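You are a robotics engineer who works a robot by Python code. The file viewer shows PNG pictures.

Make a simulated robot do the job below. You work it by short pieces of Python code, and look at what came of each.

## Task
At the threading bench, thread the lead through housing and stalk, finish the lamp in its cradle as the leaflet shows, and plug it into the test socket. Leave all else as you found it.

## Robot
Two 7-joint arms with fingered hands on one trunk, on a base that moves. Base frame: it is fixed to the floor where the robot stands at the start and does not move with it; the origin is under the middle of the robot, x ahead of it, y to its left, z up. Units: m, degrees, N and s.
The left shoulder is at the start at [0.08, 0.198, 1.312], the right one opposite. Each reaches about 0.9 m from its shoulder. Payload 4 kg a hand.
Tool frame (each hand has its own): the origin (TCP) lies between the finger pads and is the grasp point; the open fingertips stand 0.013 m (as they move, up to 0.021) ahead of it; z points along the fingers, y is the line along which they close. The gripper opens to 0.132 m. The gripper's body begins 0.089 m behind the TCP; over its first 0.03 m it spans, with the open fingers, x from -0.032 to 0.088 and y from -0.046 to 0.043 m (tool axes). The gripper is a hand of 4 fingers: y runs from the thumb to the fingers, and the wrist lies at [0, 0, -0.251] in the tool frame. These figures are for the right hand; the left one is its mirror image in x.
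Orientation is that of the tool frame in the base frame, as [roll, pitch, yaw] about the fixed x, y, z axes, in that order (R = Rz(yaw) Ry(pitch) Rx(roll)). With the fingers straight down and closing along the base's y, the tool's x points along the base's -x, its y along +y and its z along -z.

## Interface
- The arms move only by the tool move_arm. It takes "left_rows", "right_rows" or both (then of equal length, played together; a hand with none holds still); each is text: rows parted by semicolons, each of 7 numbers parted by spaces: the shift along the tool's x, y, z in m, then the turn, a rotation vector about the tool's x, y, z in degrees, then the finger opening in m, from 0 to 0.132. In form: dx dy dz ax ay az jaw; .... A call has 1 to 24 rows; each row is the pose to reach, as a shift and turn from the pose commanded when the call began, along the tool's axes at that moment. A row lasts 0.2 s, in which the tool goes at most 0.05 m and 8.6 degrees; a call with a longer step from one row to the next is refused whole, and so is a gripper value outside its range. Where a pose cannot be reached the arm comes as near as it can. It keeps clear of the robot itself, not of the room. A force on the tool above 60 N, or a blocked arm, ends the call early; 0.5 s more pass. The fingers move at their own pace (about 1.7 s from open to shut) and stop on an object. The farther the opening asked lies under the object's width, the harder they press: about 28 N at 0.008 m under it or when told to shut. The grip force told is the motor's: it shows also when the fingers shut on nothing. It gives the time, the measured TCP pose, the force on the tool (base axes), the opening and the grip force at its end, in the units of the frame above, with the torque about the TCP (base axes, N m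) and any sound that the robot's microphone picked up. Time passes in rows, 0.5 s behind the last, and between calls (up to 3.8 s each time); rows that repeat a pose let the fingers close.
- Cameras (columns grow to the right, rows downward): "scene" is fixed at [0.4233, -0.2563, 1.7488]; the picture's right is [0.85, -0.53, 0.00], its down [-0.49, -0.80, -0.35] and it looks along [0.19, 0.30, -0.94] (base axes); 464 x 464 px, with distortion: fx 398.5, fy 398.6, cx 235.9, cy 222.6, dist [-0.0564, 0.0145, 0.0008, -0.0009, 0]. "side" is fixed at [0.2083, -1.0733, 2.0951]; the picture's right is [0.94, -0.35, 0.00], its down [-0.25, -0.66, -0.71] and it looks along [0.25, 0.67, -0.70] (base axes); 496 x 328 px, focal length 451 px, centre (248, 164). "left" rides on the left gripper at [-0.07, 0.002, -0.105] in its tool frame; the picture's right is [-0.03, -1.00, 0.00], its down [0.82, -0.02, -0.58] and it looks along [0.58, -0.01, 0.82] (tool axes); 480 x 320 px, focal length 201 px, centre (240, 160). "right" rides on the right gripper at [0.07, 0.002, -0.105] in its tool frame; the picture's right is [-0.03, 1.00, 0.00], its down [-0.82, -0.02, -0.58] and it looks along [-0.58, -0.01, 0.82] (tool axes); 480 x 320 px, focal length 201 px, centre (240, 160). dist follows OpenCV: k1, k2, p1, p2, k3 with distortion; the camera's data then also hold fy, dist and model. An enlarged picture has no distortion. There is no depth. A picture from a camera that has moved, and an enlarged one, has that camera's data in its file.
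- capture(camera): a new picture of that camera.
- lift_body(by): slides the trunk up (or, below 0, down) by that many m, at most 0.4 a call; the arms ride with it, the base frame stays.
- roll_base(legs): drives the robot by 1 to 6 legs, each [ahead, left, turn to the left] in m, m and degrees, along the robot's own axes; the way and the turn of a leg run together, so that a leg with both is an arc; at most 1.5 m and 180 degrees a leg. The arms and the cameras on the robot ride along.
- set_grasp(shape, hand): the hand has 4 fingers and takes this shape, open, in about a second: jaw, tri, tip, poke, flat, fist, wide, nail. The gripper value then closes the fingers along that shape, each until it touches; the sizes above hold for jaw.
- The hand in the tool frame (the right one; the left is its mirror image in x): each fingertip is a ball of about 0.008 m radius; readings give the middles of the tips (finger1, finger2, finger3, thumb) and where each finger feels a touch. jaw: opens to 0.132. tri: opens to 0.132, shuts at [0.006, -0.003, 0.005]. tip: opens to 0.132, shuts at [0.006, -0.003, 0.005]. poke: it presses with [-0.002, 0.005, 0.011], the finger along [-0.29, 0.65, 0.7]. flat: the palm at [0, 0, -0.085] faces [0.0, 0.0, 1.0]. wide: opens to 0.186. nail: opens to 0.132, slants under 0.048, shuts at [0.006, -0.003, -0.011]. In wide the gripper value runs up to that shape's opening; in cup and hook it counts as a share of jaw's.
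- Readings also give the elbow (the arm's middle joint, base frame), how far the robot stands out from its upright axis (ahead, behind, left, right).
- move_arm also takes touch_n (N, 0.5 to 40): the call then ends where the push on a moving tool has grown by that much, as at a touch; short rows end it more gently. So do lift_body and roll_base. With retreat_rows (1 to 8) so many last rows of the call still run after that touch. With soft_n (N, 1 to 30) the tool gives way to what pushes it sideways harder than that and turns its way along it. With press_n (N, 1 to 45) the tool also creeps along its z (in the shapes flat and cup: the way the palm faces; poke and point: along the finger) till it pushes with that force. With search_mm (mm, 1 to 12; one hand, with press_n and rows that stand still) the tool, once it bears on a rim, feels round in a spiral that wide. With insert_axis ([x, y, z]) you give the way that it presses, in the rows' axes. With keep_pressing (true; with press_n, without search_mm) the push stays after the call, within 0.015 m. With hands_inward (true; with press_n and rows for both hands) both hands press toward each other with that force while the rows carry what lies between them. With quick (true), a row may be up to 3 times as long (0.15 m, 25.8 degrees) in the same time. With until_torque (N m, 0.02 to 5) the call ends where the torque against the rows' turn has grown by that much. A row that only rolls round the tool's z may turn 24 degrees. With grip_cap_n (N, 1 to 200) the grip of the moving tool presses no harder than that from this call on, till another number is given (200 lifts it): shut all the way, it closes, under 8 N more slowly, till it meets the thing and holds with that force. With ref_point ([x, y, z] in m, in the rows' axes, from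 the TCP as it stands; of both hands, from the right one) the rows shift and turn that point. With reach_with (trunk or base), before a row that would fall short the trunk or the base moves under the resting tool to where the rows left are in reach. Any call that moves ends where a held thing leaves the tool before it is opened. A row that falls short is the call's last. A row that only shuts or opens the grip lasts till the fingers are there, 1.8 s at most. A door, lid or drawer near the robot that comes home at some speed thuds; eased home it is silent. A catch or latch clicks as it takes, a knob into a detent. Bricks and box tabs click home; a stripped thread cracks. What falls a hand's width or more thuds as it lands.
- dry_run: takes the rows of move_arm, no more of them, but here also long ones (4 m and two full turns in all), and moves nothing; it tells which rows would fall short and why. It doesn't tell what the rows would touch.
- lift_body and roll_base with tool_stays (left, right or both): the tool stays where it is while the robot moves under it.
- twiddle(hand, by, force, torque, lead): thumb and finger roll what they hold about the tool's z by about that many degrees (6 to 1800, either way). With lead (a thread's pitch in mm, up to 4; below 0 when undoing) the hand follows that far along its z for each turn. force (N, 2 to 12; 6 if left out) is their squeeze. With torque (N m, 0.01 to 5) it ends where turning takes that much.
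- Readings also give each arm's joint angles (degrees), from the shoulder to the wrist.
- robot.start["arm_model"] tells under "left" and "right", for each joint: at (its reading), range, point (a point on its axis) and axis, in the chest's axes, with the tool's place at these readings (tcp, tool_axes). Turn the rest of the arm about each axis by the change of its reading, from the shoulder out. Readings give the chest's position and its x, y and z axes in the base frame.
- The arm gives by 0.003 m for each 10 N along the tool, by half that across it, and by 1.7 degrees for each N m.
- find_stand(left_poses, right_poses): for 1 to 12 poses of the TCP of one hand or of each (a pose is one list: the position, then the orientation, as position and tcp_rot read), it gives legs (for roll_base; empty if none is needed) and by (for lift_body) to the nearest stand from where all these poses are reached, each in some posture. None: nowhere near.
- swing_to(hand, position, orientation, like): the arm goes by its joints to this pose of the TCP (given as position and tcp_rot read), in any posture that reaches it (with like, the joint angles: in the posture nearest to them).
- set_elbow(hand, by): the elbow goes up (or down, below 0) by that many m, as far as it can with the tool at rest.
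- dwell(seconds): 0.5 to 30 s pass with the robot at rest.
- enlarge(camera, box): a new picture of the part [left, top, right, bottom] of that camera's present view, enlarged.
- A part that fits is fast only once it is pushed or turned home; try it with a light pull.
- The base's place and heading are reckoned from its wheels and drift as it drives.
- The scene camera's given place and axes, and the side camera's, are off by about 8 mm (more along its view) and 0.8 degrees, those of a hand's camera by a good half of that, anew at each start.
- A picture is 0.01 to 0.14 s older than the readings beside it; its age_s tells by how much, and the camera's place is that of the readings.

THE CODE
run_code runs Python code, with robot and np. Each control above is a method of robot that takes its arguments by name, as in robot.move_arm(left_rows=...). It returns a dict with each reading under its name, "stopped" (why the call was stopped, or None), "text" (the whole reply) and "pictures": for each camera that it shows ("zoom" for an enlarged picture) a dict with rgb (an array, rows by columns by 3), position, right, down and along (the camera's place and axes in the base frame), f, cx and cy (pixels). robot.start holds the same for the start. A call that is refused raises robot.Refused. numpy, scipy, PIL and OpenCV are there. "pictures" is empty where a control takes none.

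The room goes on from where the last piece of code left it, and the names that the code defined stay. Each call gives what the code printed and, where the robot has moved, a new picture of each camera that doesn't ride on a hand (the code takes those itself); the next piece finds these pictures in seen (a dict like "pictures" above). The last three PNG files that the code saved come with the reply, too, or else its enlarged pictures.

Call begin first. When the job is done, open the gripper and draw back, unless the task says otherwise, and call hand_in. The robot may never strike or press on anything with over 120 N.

Request:
begin()

```text
The code runs in /workdir/runs/start0.
clock: 0.0
left_position: [0.361, 0.143, 0.9318]
left_tcp_rot: [-179.9, -0.1, -180.0]
left_wrist_force: [-0.4, -0.3, 0.3]
left_torque: [0.0, -0.02, -0.02]
left_finger_gap: 0.1319
left_finger_force: 0.1
left_shape: jaw
left_fingertips: [[-0.0181, 0.0743, 0.0048], [0.0181, 0.0737, 0.0051], [0.0182, -0.0736, 0.0048], [-0.018, -0.0741, 0.0045]]
left_joint angles: [-11.2, -50.2, 84.2, 81.3, 114.2, 154.7, -144.6]
left_elbow: [0.0775, 0.1989, 1.0869]
right_position: [0.3603, -0.1433, 0.9624]
right_tcp_rot: [180.0, 0.1, -179.9]
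right_wrist_force: [-1.1, -0.6, -0.5]
right_torque: [0.02, -0.01, 0.03]
right_finger_gap: 0.132
right_finger_force: 0.1
right_shape: jaw
right_fingertips: [[0.0182, 0.0739, 0.0056], [-0.0182, 0.0741, 0.0049], [-0.0182, -0.0741, 0.005], [0.0176, -0.0737, 0.0048]]
right_joint angles: [-10.9, -53.1, 91.9, 79.3, 105.8, 163.9, 26.7]
right_elbow: [0.0788, -0.1937, 1.1005]
trunk travel left (down, up): [-0.721, 0.119]
robot x, y, heading: [0.0006, 0.0015, 0.2]
stands out: [0.456, 0.275, 0.285, 0.285]
chest position: [0.0008, 0.0011, 1.3102]
chest axes: [[1.0, 0.0, -0.0009], [0.0, 1.0, 0.0], [0.0009, 0.0, 1.0]]
at 0 s; pictures: scene, side
```

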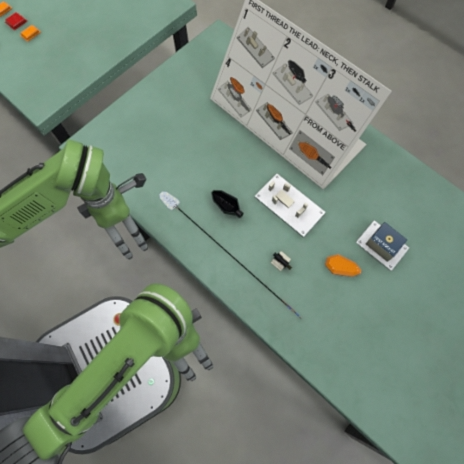

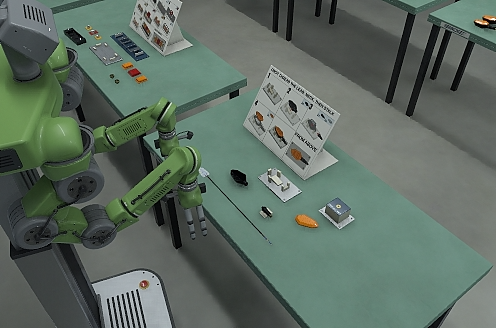

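```python
from PIL import Image
import cv2
def sv(p,name,scale=1):
    a=p['rgb'] if isinstance(p,dict) else p
    im=Image.fromarray(a)
    if scale!=1: im=im.resize((int(im.width*scale),int(im.height*scale)),Image.LANCZOS)
    im.save(name)
r=robot.enlarge(camera='scene',box=[205,0,395,190]); sv(r['pictures']['zoom'],'a.png',2); print(r['text'], r['pictures']['zoom']['rgb'].shape)
r=robot.enlarge(camera='side',box=[235,60,345,185]); sv(r['pictures']['zoom'],'b.png',2)
r=robot.enlarge(camera='scene',box=[150,150,420,330]); sv(r['pictures']['zoom'],'c.png',2)
print(robot.start.keys())
print(robot.start['arm_model'])
```

```text
2.37 times; it has an f, cx and cy of its own (464, 464, 3)
dict_keys(['stopped', 'text', 'clock', 'left_position', 'left_tcp_rot', 'left_wrist_force', 'left_torque', 'left_finger_gap', 'left_finger_force', 'left_shape', 'left_fingertips', 'left_joint angles', 'left_elbow', 'right_position', 'right_tcp_rot', 'right_wrist_force', 'right_torque', 'right_finger_gap', 'right_finger_force', 'right_shape', 'right_fingertips', 'right_joint angles', 'right_elbow', 'trunk travel left (down, up)', 'robot x, y, heading', 'stands out', 'chest position', 'chest axes', 'pictures', 'arm_model'])
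{'left': {'at': [-11.2, -50.16, 84.21, 81.28, 114.17, 154.69, -144.63], 'range': [[-107.0, 107.0], [-66.0, 124.0], [-26.0, 95.0], [2.0, 147.0], [-164.0, 164.0], [-164.0, 164.0], [-172.0, 172.0]], 'point': [[0.0788, 0.1975, 0.1003], [0.0789, 0.1975, 0.0002], [-0.0475, 0.2226, -0.1075], [0.0741, 0.1985, -0.2264], [0.1758, 0.1784, -0.2171], [0.3597, 0.1419, -0.1281], [0.3597, 0.1419, -0.1981]], 'axis': [[-0.0009, 0.0, 1.0], [-0.1943, -0.9809, -0.0002], [-0.1943, -0.9809, -0.0002], [-0.1943, -0.9809, -0.0002], [-0.8863, 0.1756, -0.4286], [-0.7065, 0.5014, 0.4994], [-0.0011, 0.0, 1.0]], 'slides': [False, False, False, False, False, False, False], 'tcp': [0.3599, 0.1419, -0.3795], 'tool_axes': [[-1.0, 0.0002, -0.0011], [0.0002, 1.0, 0.0], [0.0011, 0.0, -1.0]]}, 'right': {'at': [-10.9, -53.1, 91.89, 79.26, 105.82, 163.87, 26.73], 'range': [[-107.0, 107.0], [-66.0, 124.0], [-26.0, 95.0], [2.0, 147.0], [-164.0, 164.0], [-164.0, 164.0], [-172.0, 172.0]], 'point': [[0.0788, -0.1975, 0.1003], [0.0789, -0.1975, 0.0002], [-0.0529, -0.2229, -0.1007], [0.0781, -0.1977, -0.209], [0.1793, -0.1782, -0.1948], [0.359, -0.1436, -0.0971], [0.3591, -0.1436, -0.1671]], 'axis': [[0.0009, 0.0, -1.0], [0.1892, -0.9819, 0.0002], [0.1892, -0.9819, 0.0002], [0.1892, -0.9819, 0.0002], [0.8662, 0.1669, 0.4709], [0.7739, 0.3895, -0.4995], [0.0009, 0.0, -1.0]], 'slides': [False, False, False, False, False, False, False], 'tcp': [0.3593, -0.1436, -0.3484], 'tool_axes': [[-1.0, 0.0, -0.0009], [0.0, 1.0, 0.0], [0.0009, 0.0, -1.0]]}}
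at 0 s; pictures: a.png, b.png, c.png
```

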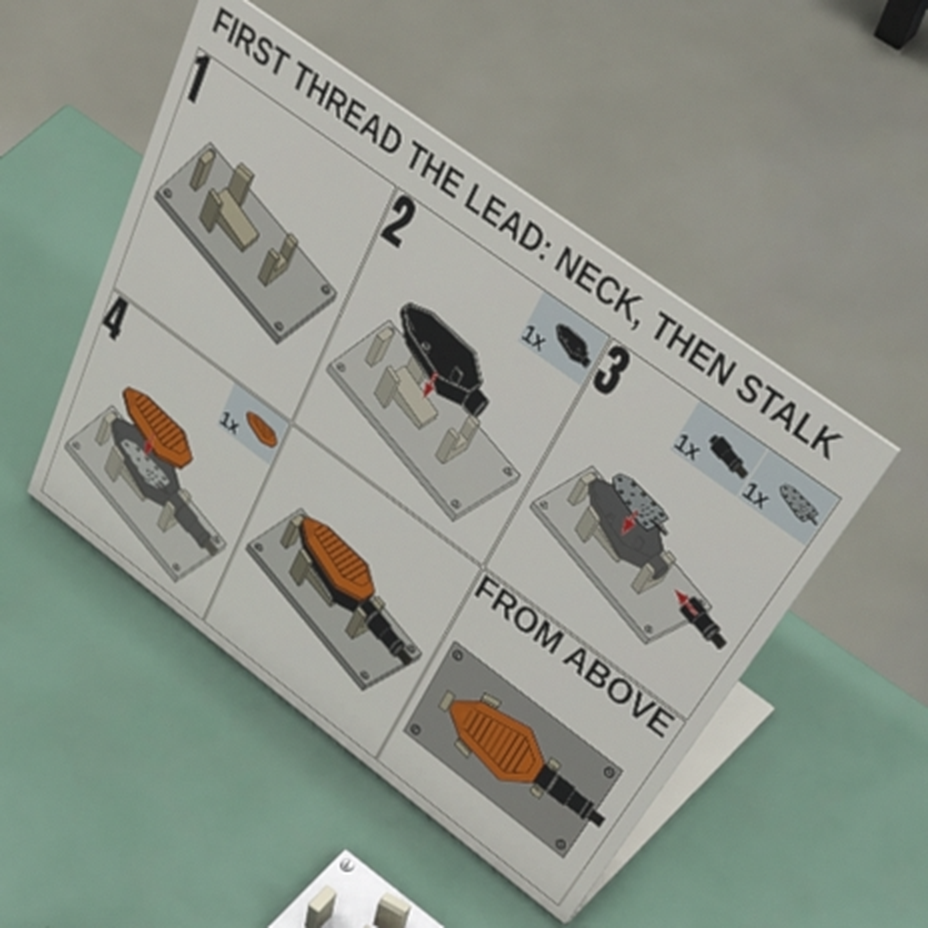

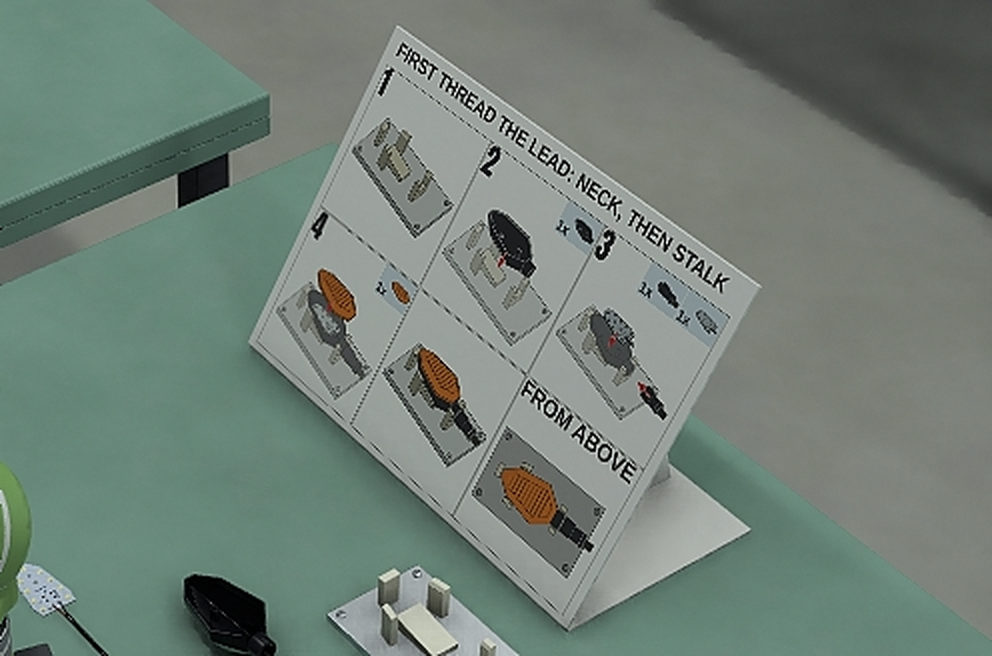

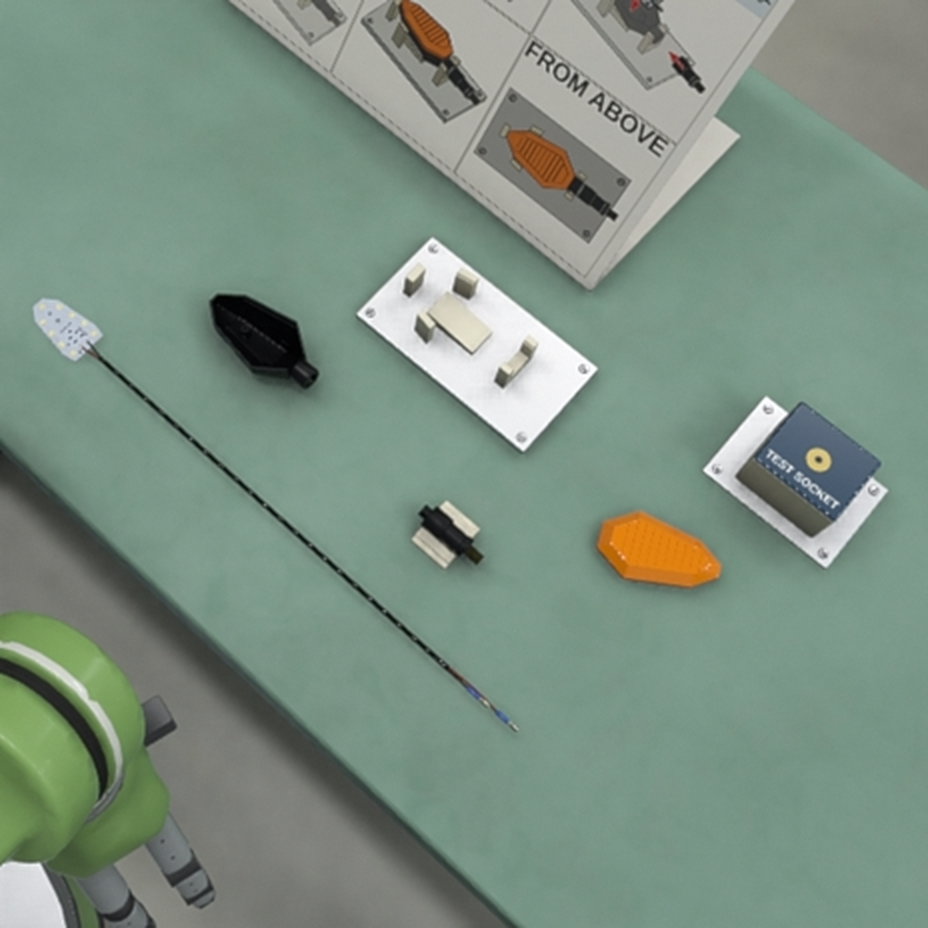

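```python
def zoom(cam,box,name=None,scale=2):
    r=robot.enlarge(camera=cam,box=box); p=r['pictures']['zoom']
    if name: sv(p,name,scale)
    return p
zoom('scene',[305,55,385,135],'a.png'); zoom('scene',[262,35,337,110],'b.png'); zoom('scene',[215,55,305,145],'c.png');
```

```text
at 0 s; pictures: a.png, b.png, c.png
```

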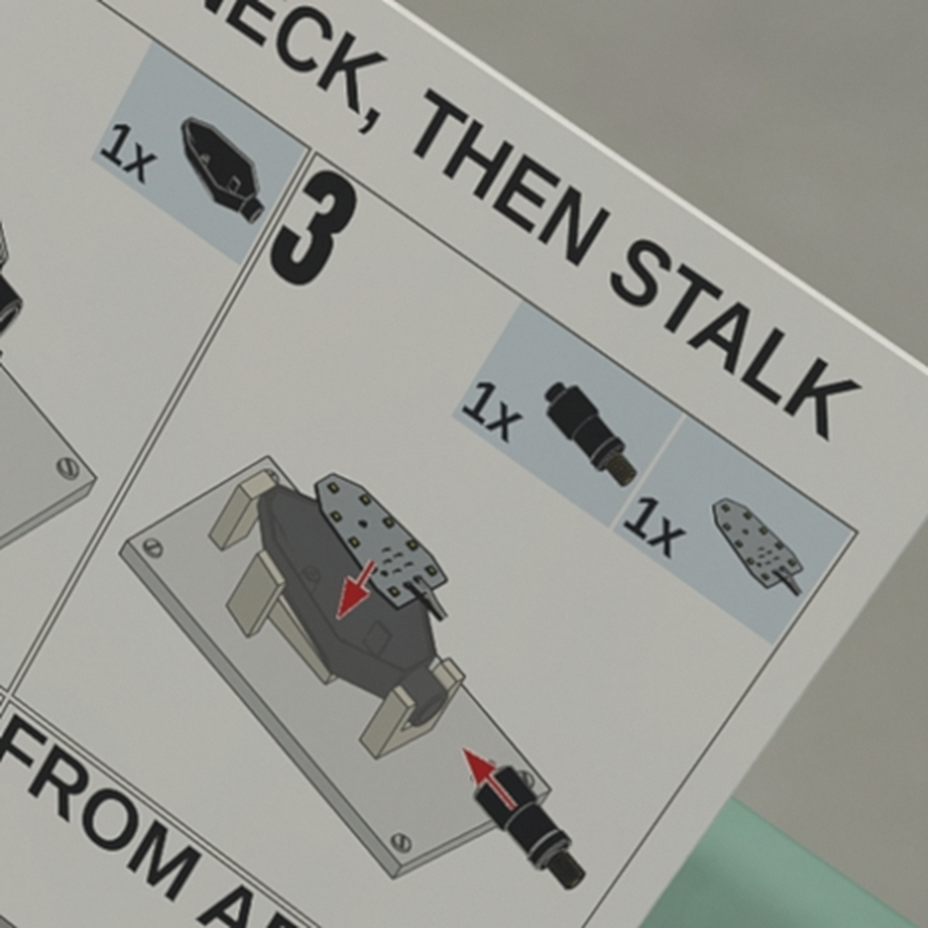

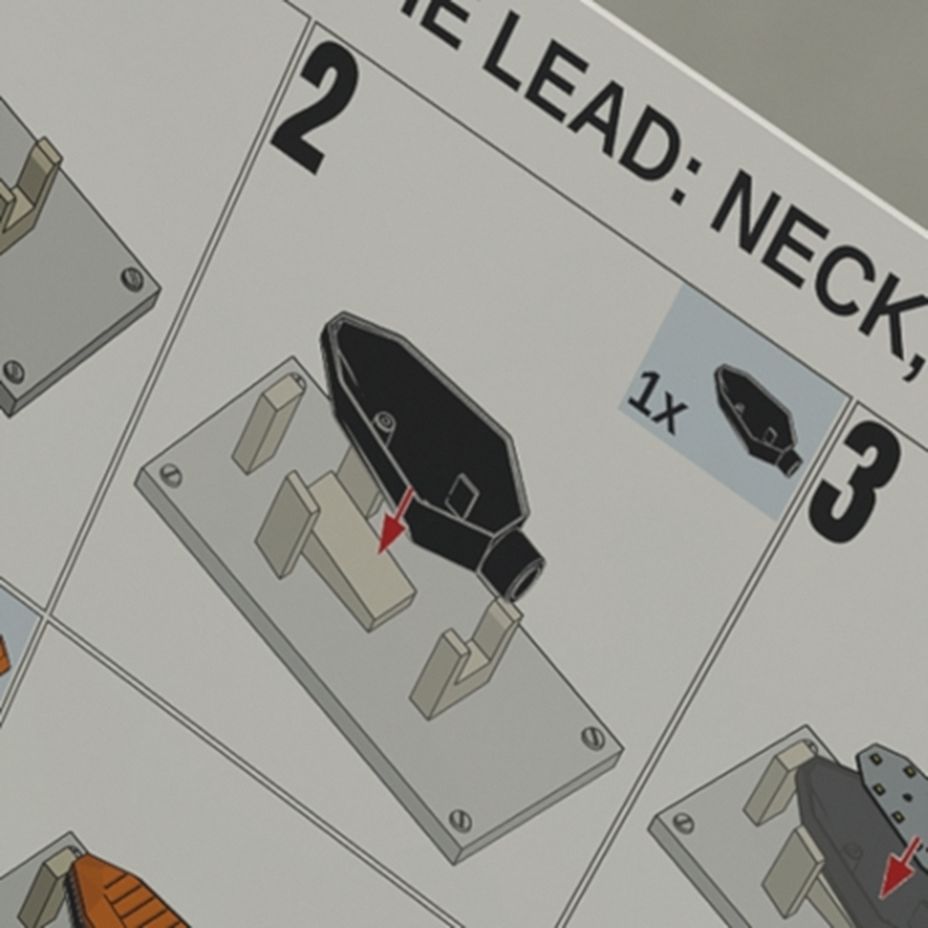

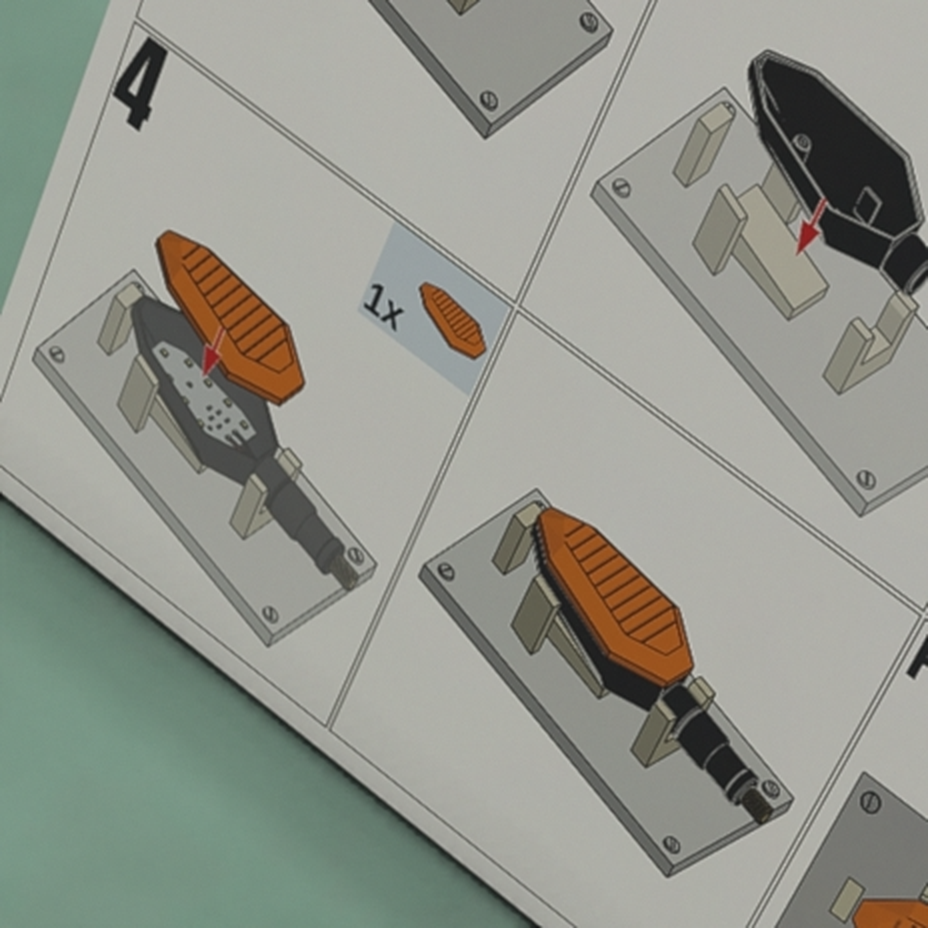

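```python
zoom('scene',[152,175,252,235],'a.png'); zoom('scene',[250,245,328,323],'b.png'); zoom('scene',[250,165,328,243],'c.png');
```

```text
at 0 s; pictures: a.png, b.png, c.png
```

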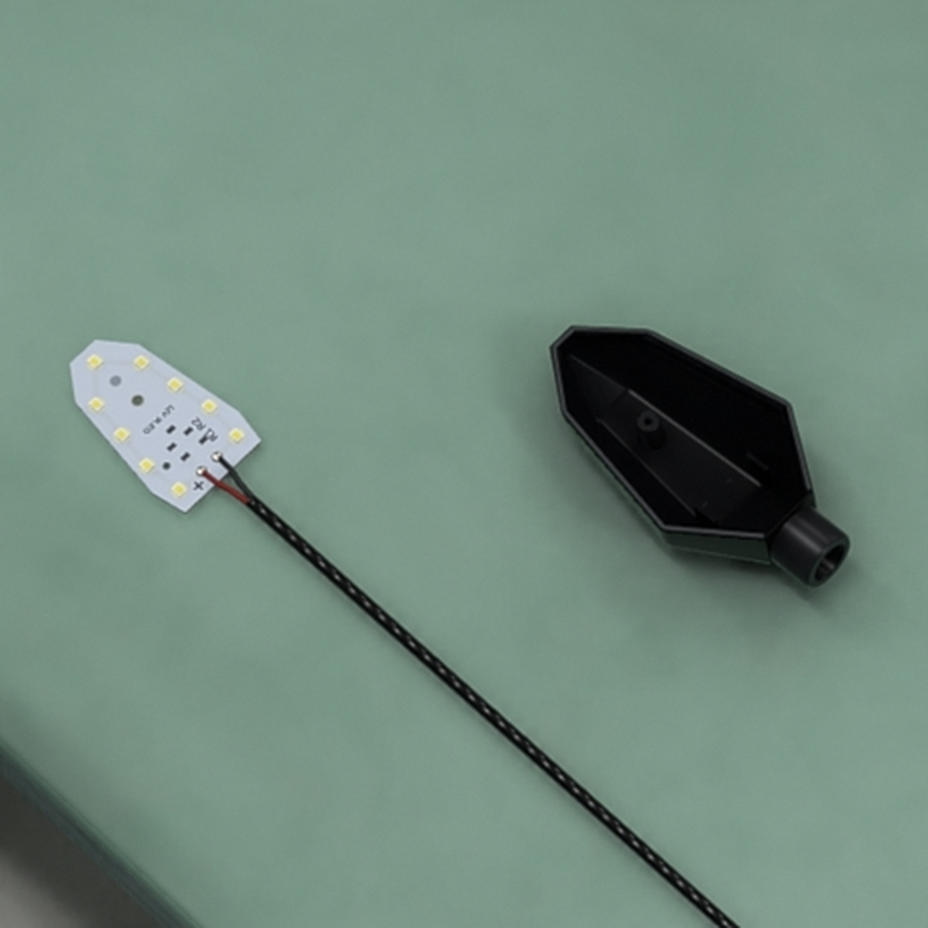

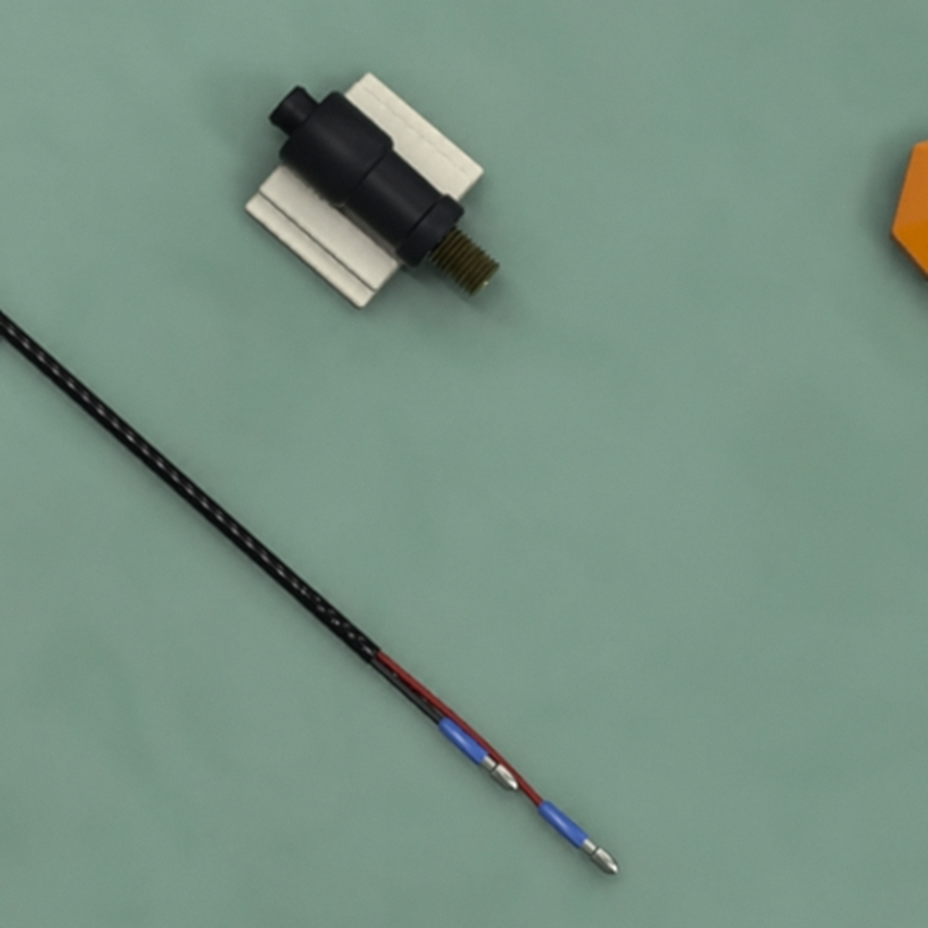

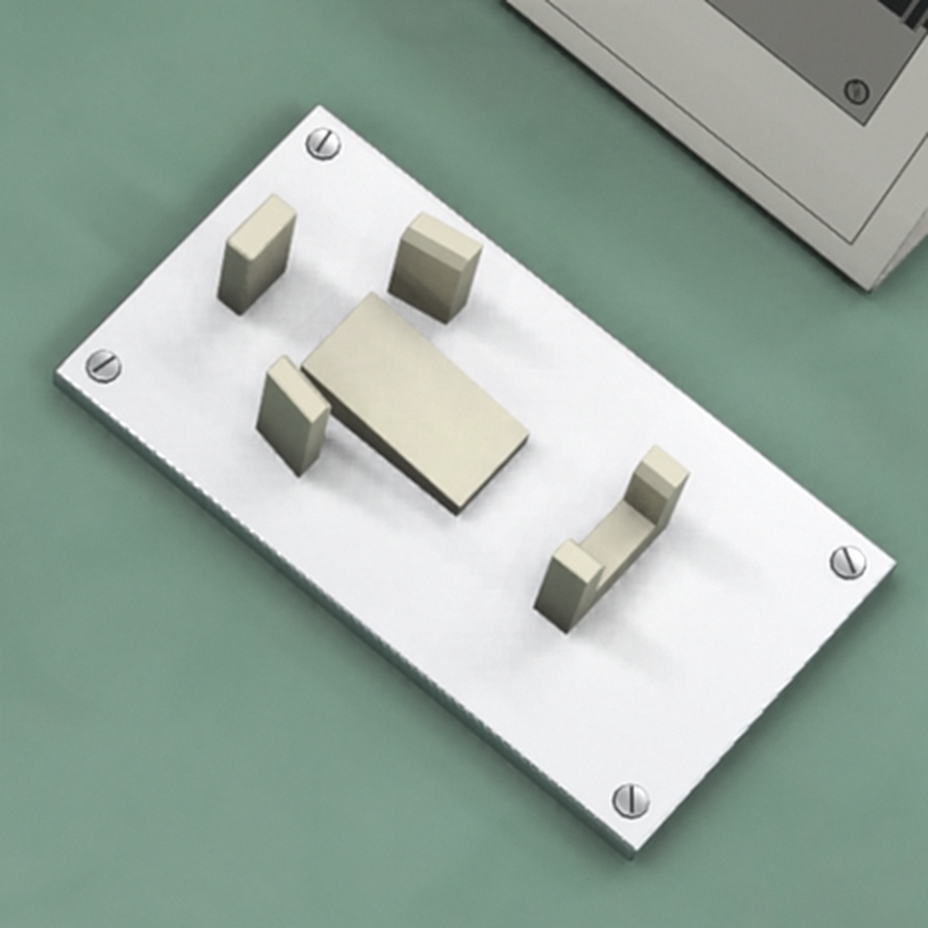

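```python
zoom('scene',[320,205,415,300],'a.png'); zoom('side',[190,150,290,250],'b.png'); zoom('side',[255,155,365,245],'c.png');
for k,p in robot.start['pictures'].items():
    print(k,{a:(b if a!='rgb' else b.shape) for a,b in p.items()})
```

```text
scene {'position': array([ 0.4233, -0.2563,  1.7488]), 'right': array([ 0.849 , -0.5284,  0.    ]), 'down': array([-0.4948, -0.7951, -0.3509]), 'along': array([ 0.1854,  0.2979, -0.9364]), 'f': 398.5, 'cx': 235.9, 'cy': 222.6, 'fy': 398.6, 'dist': array([-0.0564,  0.0145,  0.0008, -0.0009,  0.    ]), 'model': 'radial', 'age_s': 0.067, 'rgb': (464, 464, 3)}
right {'position': array([ 0.2914, -0.1423,  1.0674]), 'right': array([ 2.560e-02,  9.997e-01, -8.000e-04]), 'down': array([ 0.8158, -0.0204,  0.5778]), 'along': array([ 0.5777, -0.0153, -0.8161]), 'f': 200.7, 'cx': 240.0, 'cy': 160.0, 'age_s': 0.043, 'rgb': (320, 480, 3)}
left {'position': array([0.4307, 0.1438, 1.0344]), 'right': array([ 2.430e-02, -9.997e-01, -1.000e-04]), 'down': array([-0.8146, -0.0199,  0.5797]), 'along': array([-0.5795, -0.014 , -0.8148]), 'f': 200.7, 'cx': 240.0, 'cy': 160.0, 'age_s': 0.047, 'rgb': (320, 480, 3)}
side {'position': array([ 0.2083, -1.0733,  2.0951]), 'right': array([ 0.9372, -0.3488,  0.    ]), 'down': array([-0.2451, -0.6586, -0.7114]), 'along': array([ 0.2481,  0.6668, -0.7028]), 'f': 450.6, 'cx': 248.0, 'cy': 164.0, 'age_s': 0.119, 'rgb': (328, 496, 3)}
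at 0 s; pictures: a.png, b.png, c.png
```

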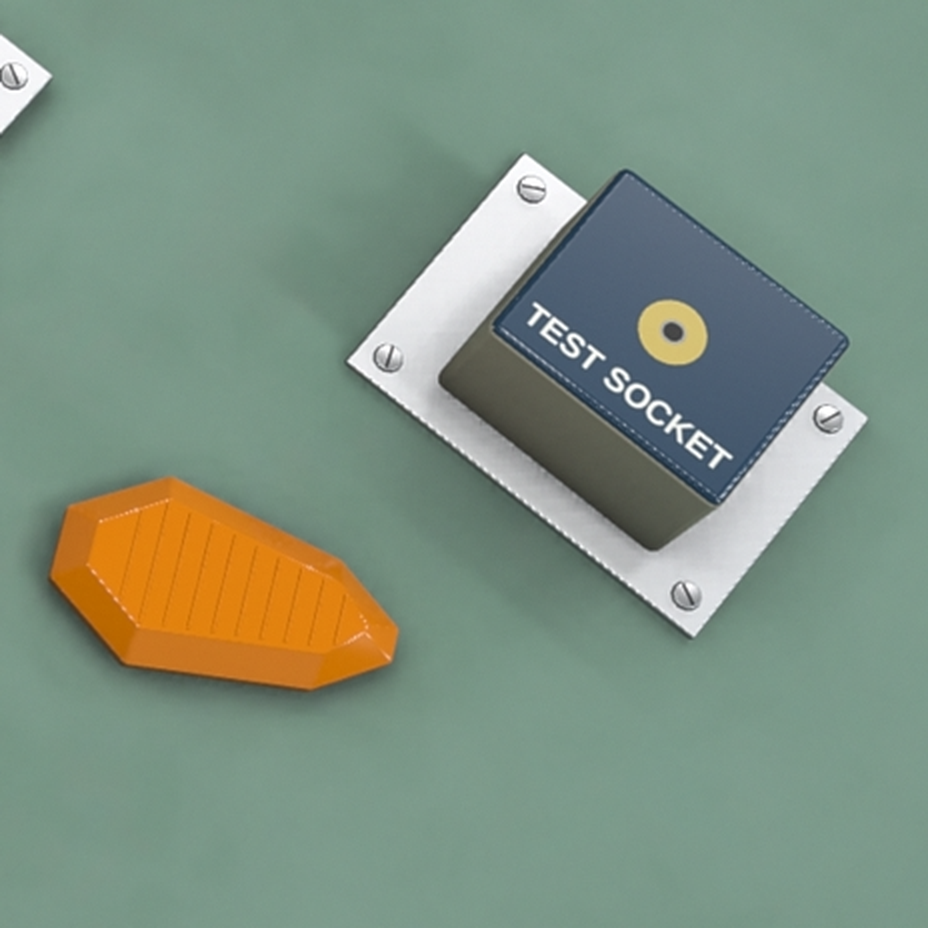

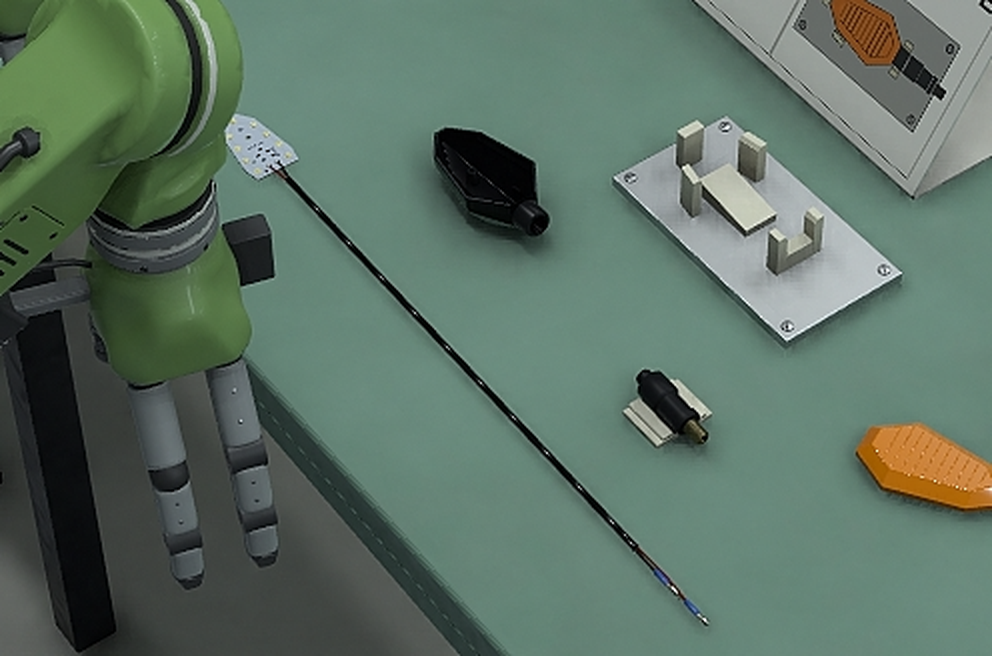

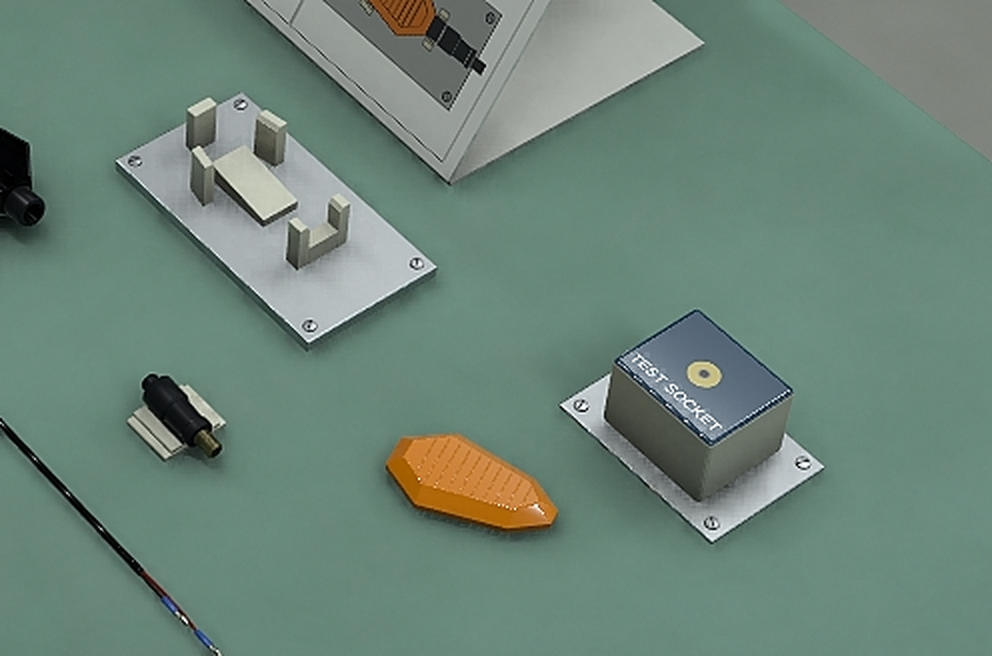

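```python
from scipy.spatial.transform import Rotation as Rot
np.set_printoptions(precision=4,suppress=True,linewidth=150)
def ray(p,u,v,s=1):
    # u,v in picture scaled by s
    u=(u+0.5)/s-0.5 if False else u/s; v=v/s
    x=(u-p['cx'])/p['f']; y=(v-p['cy'])/p.get('fy',p['f'])
    if p.get('dist') is not None and np.any(p['dist']):
        K=np.array([[p['f'],0,p['cx']],[0,p.get('fy',p['f']),p['cy']],[0,0,1.]])
        x,y=cv2.undistortPoints(np.array([[[u,v]]],float),K,np.array(p['dist'],float))[0,0]
    d=x*np.array(p['right'])+y*np.array(p['down'])+np.array(p['along'])
    return np.array(p['position'],float),d/np.linalg.norm(d)
def onz(p,u,v,z,s=1):
    o,d=ray(p,u,v,s); return o+d*(z-o[2])/d[2]
def tri(rays):
    A=np.zeros((3,3));b=np.zeros(3)
    for o,d in rays:
        M=np.eye(3)-np.outer(d,d);A+=M;b+=M@o
    x=np.linalg.solve(A,b)
    return x,[float(np.linalg.norm(np.cross(x-o,d))) for o,d in rays]
def proj(p,X,s=1):
    X=np.array(X,float)-np.array(p['position'])
    z=X@np.array(p['along'])
    return np.array([p['cx']+p['f']*(X@np.array(p['right']))/z, p['cy']+p.get('fy',p['f'])*(X@np.array(p['down']))/z])*s
Zs_lens=zoom('scene',[320,205,415,300]); Zs_h=zoom('scene',[152,175,252,235]); Zs_st=zoom('scene',[250,245,328,323]); Zs_cr=zoom('scene',[250,165,328,243])
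Zd_b=zoom('side',[190,150,290,250]); Zd_c=zoom('side',[255,155,365,245])
print({a:b for a,b in Zs_cr.items() if a!='rgb'})
T=lambda n,a,b:print(n,*tri([ray(*a,s=2),ray(*b,s=2)]))
T('cr screw NL',(Zs_cr,103,366),(Zd_c,135,161))
T('cr screw FL',(Zs_cr,322,143),(Zd_c,240,104))
T('cr screw FR',(Zs_cr,847,562),(Zd_c,416,263))
T('cr screw NR',(Zs_cr,631,800),(Zd_c,310,326))
T('socket',(Zs_lens,672,331),(Zd_c,704,374))
T('sock screw',(Zs_lens,387,356),(Zd_c,581,405))
T('sock screw',(Zs_lens,685,594),(Zd_c,711,523))
T('tip',(Zs_st,617,872),(Zd_b,708,624))
T('stalk thread end',(Zs_st,487,281),(Zd_b,703,438))
T('stalk spigot end',(Zs_st,285,102),(Zd_b,643,374))
T('neck mouth',(Zs_h,829,565),(Zd_b,539,223))
T('hous tip',(Zs_h,561,336),(Zd_b,438,132))
T('board joint',(Zs_h,247,499),(Zd_b,285,177))
T('board corner',(Zs_h,261,440),(Zd_b,298,159))
T('lens tip',(Zs_lens,397,645),(Zd_c,556,518))
T('lens back',(Zs_lens,58,540),(Zd_c,393,452))
```

```text
{'position': array([ 0.4233, -0.2563,  1.7488]), 'right': array([ 0.849 , -0.5284,  0.    ]), 'down': array([-0.4948, -0.7951, -0.3509]), 'along': array([ 0.1854,  0.2979, -0.9364]), 'f': 2354.2, 'cx': -83.2, 'cy': 342.6, 'age_s': 0.067}
cr screw NL [0.6996 0.0845 0.7828] [0.006707199388119492, 0.006707199388119296]
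cr screw FL [0.7707 0.1033 0.7858] [0.007324828584374505, 0.007324828584374204]
cr screw FR [ 0.809  -0.0449  0.7924] [0.006824931479331789, 0.006824931479331957]
cr screw NR [ 0.7388 -0.064   0.7892] [0.006211303425391447, 0.006211303425390942]
socket [ 0.8897 -0.1989  0.8396] [0.006140571142895639, 0.006140571142895752]
sock screw [ 0.8472 -0.1612  0.7901] [0.006147717598958623, 0.006147717598958433]
sock screw [ 0.8716 -0.2529  0.7925] [0.0058376955009661015, 0.0058376955009661734]
tip [ 0.6144 -0.2387  0.7849] [0.004531963625504764, 0.004531963625504632]
stalk thread end [ 0.6587 -0.126   0.792 ] [0.005315796635811624, 0.005315796635811573]
stalk spigot end [ 0.6443 -0.0718  0.7929] [0.005452701826338882, 0.005452701826338934]
neck mouth [0.628  0.0554 0.797 ] [0.005488533333198714, 0.0054885333331987085]
hous tip [0.6016 0.1611 0.7834] [0.007100675375836467, 0.007100675375836535]
board joint [0.5031 0.1722 0.7665] [0.005721518191668063, 0.005721518191668168]
board corner [0.516  0.1878 0.7628] [0.0056312216232761005, 0.005631221623275905]
lens tip [ 0.8004 -0.2242  0.7931] [0.005564942655732922, 0.005564942655732642]
lens back [ 0.7444 -0.1553  0.7887] [0.005983153339930619, 0.0059831533399304915]
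at 0 s; pictures: 017_zoom.png, 018_zoom.png, 019_zoom.png
```

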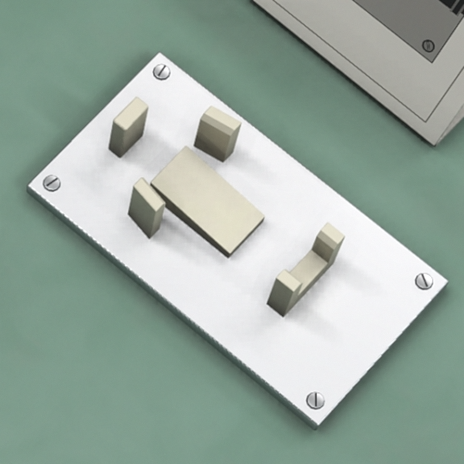

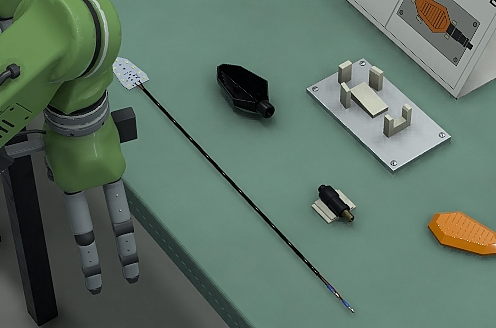

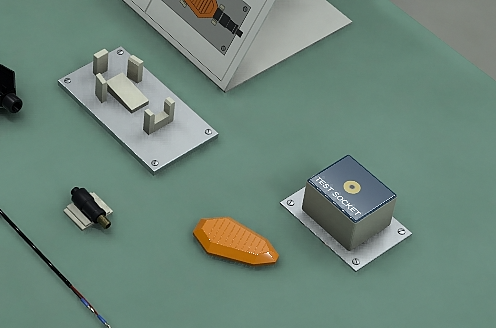

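```python
S=robot.start['pictures']['scene']; D=robot.start['pictures']['side']
for uv in [(140,222),(230,315),(345,417),(70,137),(222,22)]:
    print(uv,onz(S,*uv,0.78))
for uv in [(143,137),(300,325),(478,255)]:
    print(uv,onz(D,*uv,0.78))
print('leaflet',onz(S,323,188,0.78),onz(S,210,99,0.78))
for c in ['left','right']:
    sv(robot.capture(camera=c)['pictures'][c],c+'.png',2)
```

```text
(140, 222) [0.404  0.1853 0.78  ]
(230, 315) [ 0.4784 -0.1412  0.78  ]
(345, 417) [ 0.5775 -0.4687  0.78  ]
(70, 137) [0.3508 0.5245 0.78  ]
(222, 22) [0.9458 0.6684 0.78  ]
(143, 137) [0.2967 0.4955 0.78  ]
(300, 325) [ 0.5775 -0.5357  0.78  ]
(478, 255) [ 1.2601 -0.5206  0.78  ]
leaflet [0.867  0.0124 0.78  ] [0.7565 0.4238 0.78  ]
at 0 s; pictures: left.png, right.png
```

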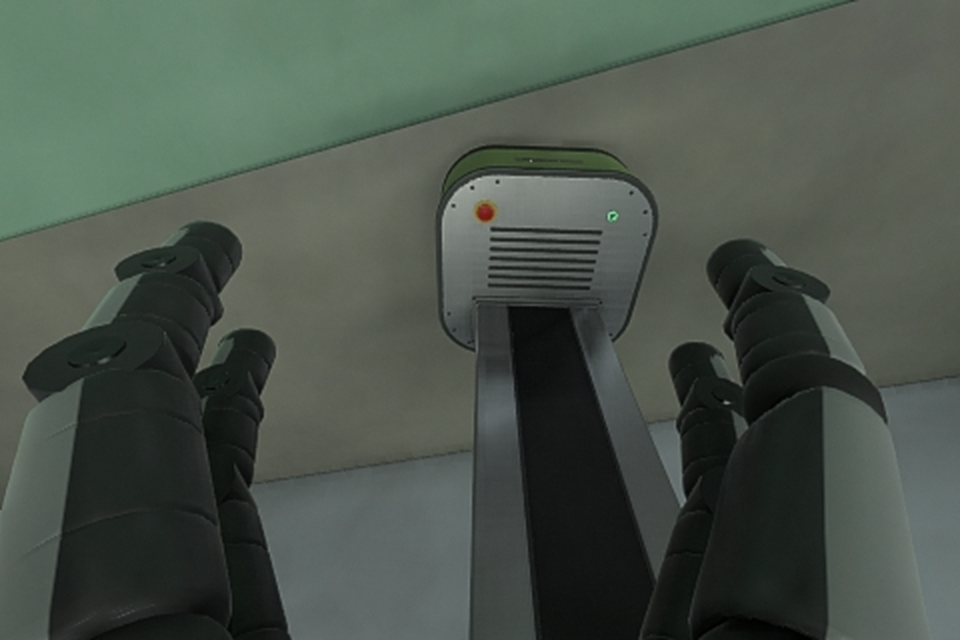

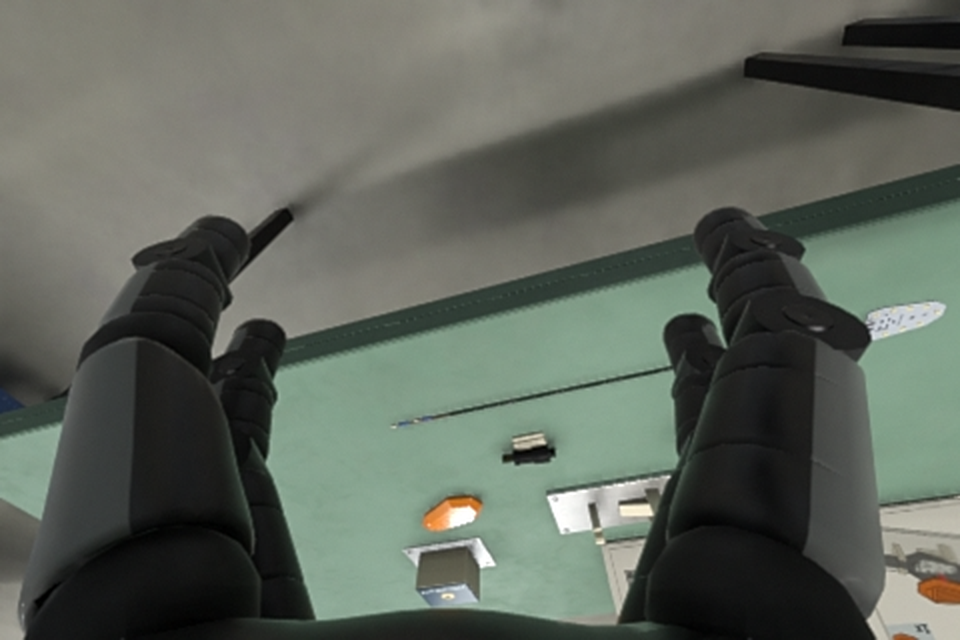

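```python
th=np.radians(14.7); u,v=0.15,-0.19
x=u*np.cos(th)-v*np.sin(th); y=u*np.sin(th)+v*np.cos(th)
r=robot.lift_body(by=0.04)
r=robot.roll_base(legs=[[0,0,14.5],[u,v,0]])
print(r['text'])
```

```text
clock: 4.3
left_position: [0.5053, 0.0807, 0.9707]
left_tcp_rot: [179.8, -0.1, -165.2]
left_wrist_force: [0.9, 0.1, -1.3]
left_torque: [0.0, 0.04, -0.02]
left_finger_gap: 0.1319
left_finger_force: 0.1
left_shape: jaw
left_fingertips: [[-0.0181, 0.0743, 0.0048], [0.0181, 0.0737, 0.0051], [0.0182, -0.0736, 0.0048], [-0.018, -0.0741, 0.0045]]
left_joint angles: [-11.3, -50.5, 85.1, 80.9, 113.7, 155.3, -145.1]
left_elbow: [0.2152, 0.0629, 1.1243]
right_position: [0.5784, -0.1948, 1.0017]
right_tcp_rot: [179.9, -0.3, -165.2]
right_wrist_force: [0.6, -0.1, 0.4]
right_torque: [0.01, 0.02, 0.06]
right_finger_gap: 0.132
right_finger_force: 0.1
right_shape: jaw
right_fingertips: [[0.0182, 0.0739, 0.0056], [-0.0182, 0.0741, 0.0049], [-0.0182, -0.0741, 0.005], [0.0176, -0.0737, 0.0048]]
right_joint angles: [-10.9, -53.4, 92.9, 78.6, 105.2, 164.5, 26.1]
right_elbow: [0.3182, -0.3173, 1.1425]
trunk travel left (down, up): [-0.758, 0.082]
robot x, y, heading: [0.1925, -0.1481, 14.9]
stands out: [0.457, 0.275, 0.284, 0.287]
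chest position: [0.1936, -0.1484, 1.3493]
chest axes: [[0.9669, 0.255, -0.0019], [-0.255, 0.9669, 0.0014], [0.0022, -0.0009, 1.0]]
at 4 s; pictures: scene, side
```

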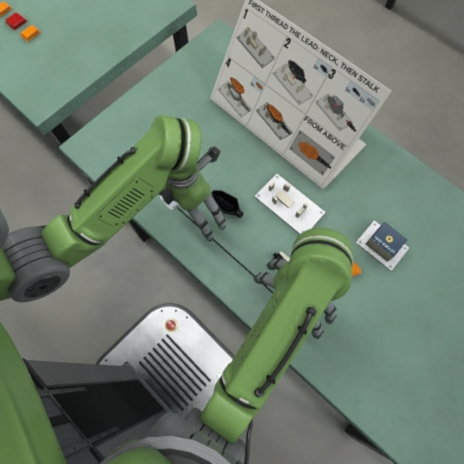

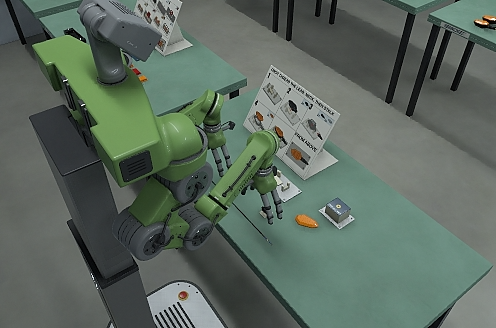

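```python
TH=np.radians(14.7); RW=Rot.from_euler('z',TH).as_matrix(); OW=np.array([0.1925,-0.1481,0.])
def b2w(p): return RW.T@(np.array(p,float)-OW)
def w2b(p): return RW@np.array(p,float)+OW
ST={}
def upd(r):
    for k,v in r.items():
        if k not in('pictures','text'): ST[k]=v
    return r
upd(r)
def pose(h):
    return b2w(ST[h+'_position']), RW.T@Rot.from_euler('xyz',ST[h+'_tcp_rot'],degrees=True).as_matrix()
def force(h): return RW.T@np.array(ST[h+'_wrist_force'])
def torque(h): return RW.T@np.array(ST[h+'_torque'])
JAW={'left':0.132,'right':0.132}
def Rz(a): return Rot.from_euler('z',a,degrees=True).as_matrix()
def Ry(a): return Rot.from_euler('y',a,degrees=True).as_matrix()
def Rx(a): return Rot.from_euler('x',a,degrees=True).as_matrix()
DOWN=np.diag([-1.,1,-1])
def Rd(yaw): return Rz(yaw)@DOWN
def show(h):
    p,R=pose(h)
    print(h,'p',p,'z',R[:,2].round(3),'y',R[:,1].round(3),'gap',ST[h+'_finger_gap'],'gf',ST[h+'_finger_force'],'F',force(h).round(1),'T',torque(h).round(2),'q',ST[h+'_joint angles'])
def camW(p):
    q=dict(p); q['position']=b2w(p['position'])
    for k in('right','down','along'): q[k]=RW.T@np.array(p[k])
    return q
def mkrows(h,wps,step=0.03,rstep=7.5,jaw=None,p0R0=None):
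    # wps: list of (p,R) absolute in W; returns list of rel rows
    p0,R0=p0R0 or pose(h); rows=[]; pa,Ra=p0,R0
    for (pb,Rb) in wps:
        pb=np.array(pb,float); rv=Rot.from_matrix(Ra.T@Rb).as_rotvec()
        n=max(1,int(np.ceil(max(np.linalg.norm(pb-pa)/step,np.degrees(np.linalg.norm(rv))/rstep))))
        for i in range(1,n+1):
            rows.append((pa+(pb-pa)*i/n,Ra@Rot.from_rotvec(rv*i/n).as_matrix()))
        pa,Ra=pb,Rb
    return rows
def fmt(rows,p0,R0,jaw):
    out=[]
    for i,(p,R) in enumerate(rows):
        j=jaw[i] if hasattr(jaw,'__len__') else jaw
        out.append(' '.join('%.5f'%x for x in [*(R0.T@(p-p0)),*Rot.from_matrix(R0.T@R).as_rotvec(degrees=True),j]))
    return '; '.join(out)
def report(r):
    if r.get('stopped'): print('STOPPED:',r['stopped'])
    for l in r['text'].split('\n'):
        k=l.split(':')[0]
        if k not in r and l.strip(): print('  >',l)
        elif any(s in k for s in('sound','touch','heard','short')): print('  >',l)
def go(h,p=None,R=None,jaw=None,step=0.03,rstep=7.5,via=(),quiet=False,**kw):
    p0,R0=pose(h)
    if p is None:p=p0
    if R is None:R=R0
    if jaw is not None: JAW[h]=jaw
    rows=mkrows(h,list(via)+[(p,R)],step,rstep)
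    while rows:
        ch,rows=rows[:24],rows[24:]
        r=upd(robot.move_arm(**{h+'_rows':fmt(ch,p0,R0,JAW[h])},**kw)); report(r)
        if r['stopped']: break
        p0,R0=ch[-1]
    if not quiet: show(h)
    return r
def dry(h,p,R,via=()):
    p0,R0=pose(h)
    r=robot.dry_run(**{h+'_rows':fmt([(np.array(a,float),b) for a,b in list(via)+[(p,R)]],p0,R0,JAW[h])}); print(r['text']); return r
def cap(c,name=None,scale=2):
    p=camW(robot.capture(camera=c)['pictures'][c]); p['cam']=c
    if c in('left','right'): p['pose']=pose(c)
    if name: sv(p,name,scale)
    return p
def zoom(c,box,name=None,scale=2):
    p=camW(robot.enlarge(camera=c,box=[int(round(b)) for b in box])['pictures']['zoom']); p['cam']=c
    if c in('left','right'): p['pose']=pose(c)
    if name: sv(p,name,scale)
    return p
# arm model
AM=robot.start['arm_model']
def fk(h,q):
    m=AM[h]; R=np.eye(3); t=np.zeros(3); pts=[]
    for i in range(7):
        pts.append(R@np.array(m['point'][i])+t)
        Ri=Rot.from_rotvec(np.array(m['axis'][i])/np.linalg.norm(m['axis'][i])*np.radians(q[i]-m['at'][i])).as_matrix(); c=np.array(m['point'][i])
        t=t+R@(c-Ri@c); R=R@Ri
    return R@np.array(m['tcp'])+t, R@np.array(m['tool_axes']).T, pts
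def chest(): return b2w(ST['chest position']), RW.T@np.array(ST['chest axes']).T
for h in('left','right'):
    show(h); p,R,_=fk(h,ST[h+'_joint angles']); c,Rc=chest(); print(Rc@p+c,Rc@R)
r=robot.dwell(seconds=0.5); upd(r); print(r['text'])
Pr=cap('right','a.png'); Pl=cap('left','b.png')
for h,P in(('right',Pr),('left',Pl)):
    p,R=pose(h); print(R.T@(P['position']-p),R.T@P['right'],R.T@P['down'],R.T@P['along'])
```

```text
left p [0.3606 0.1419 0.9707] z [-0.002  0.003 -1.   ] y [-0.002  1.     0.003] gap 0.1319 gf 0.1 F [ 0.9 -0.1 -1.3] T [ 0.01  0.04 -0.02] q [-11.3, -50.5, 85.1, 80.9, 113.7, 155.3, -145.1]
[0.3598 0.1416 0.9721] [[-1.      0.     -0.0018]
 [ 0.      1.      0.0006]
 [ 0.0018  0.0005 -1.    ]]
right p [ 0.3614 -0.1431  1.0017] z [-0.005  0.002 -1.   ] y [-0.002  1.     0.002] gap 0.132 gf 0.1 F [ 0.6 -0.2  0.4] T [0.01 0.02 0.06] q [-10.9, -53.4, 92.9, 78.6, 105.2, 164.5, 26.1]
[ 0.3601 -0.1432  1.0026] [[-1.     -0.0017 -0.0026]
 [-0.0017  1.      0.0007]
 [ 0.0026  0.0007 -1.    ]]
clock: 4.8
left_position: [0.5045, 0.0824, 0.9712]
left_tcp_rot: [179.9, -0.1, -165.2]
left_wrist_force: [0.7, 0.2, 0.0]
left_mean force: [-0.08, -0.3, -0.14]
left_torque: [0.01, -0.01, -0.02]
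left_finger_gap: 0.1319
left_finger_force: 0.2
left_shape: jaw
left_fingertips: [[-0.0181, 0.0743, 0.0048], [0.0181, 0.0737, 0.0051], [0.0182, -0.0736, 0.0048], [-0.018, -0.0741, 0.0045]]
left_joint angles: [-11.2, -50.6, 85.1, 80.9, 113.7, 155.3, -145.1]
left_elbow: [0.2152, 0.0629, 1.1243]
right_position: [0.5765, -0.1943, 1.0029]
right_tcp_rot: [180.0, -0.2, -165.2]
right_wrist_force: [0.0, 0.4, 0.3]
right_mean force: [0.33, -0.46, 0.31]
right_torque: [0.01, 0.0, 0.03]
right_finger_gap: 0.132
right_finger_force: 0.0
right_shape: jaw
right_fingertips: [[0.0182, 0.0739, 0.0056], [-0.0182, 0.0741, 0.0049], [-0.0182, -0.0741, 0.005], [0.0176, -0.0737, 0.0048]]
right_joint angles: [-10.9, -53.5, 92.9, 78.7, 105.2, 164.5, 26.1]
right_elbow: [0.3182, -0.3173, 1.1425]
trunk travel left (down, up): [-0.758, 0.082]
robot x, y, heading: [0.1924, -0.148, 14.9]
stands out: [0.456, 0.275, 0.286, 0.286]
chest position: [0.1919, -0.1455, 1.3478]
chest axes: [[0.9669, 0.2551, -0.0009], [-0.2551, 0.9669, 0.0], [0.0009, 0.0002, 1.0]]
[ 0.068   0.0025 -0.1051] [-0.0254  0.9997  0.0006] [-0.8156 -0.0204 -0.5784] [-0.5781 -0.0153  0.8158]
[-0.0687  0.0006 -0.1035] [-0.0247 -0.9997 -0.0011] [ 0.8164 -0.0196 -0.5772] [ 0.577  -0.0152  0.8166]
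at 5 s; pictures: scene, side, a.png, b.png
```

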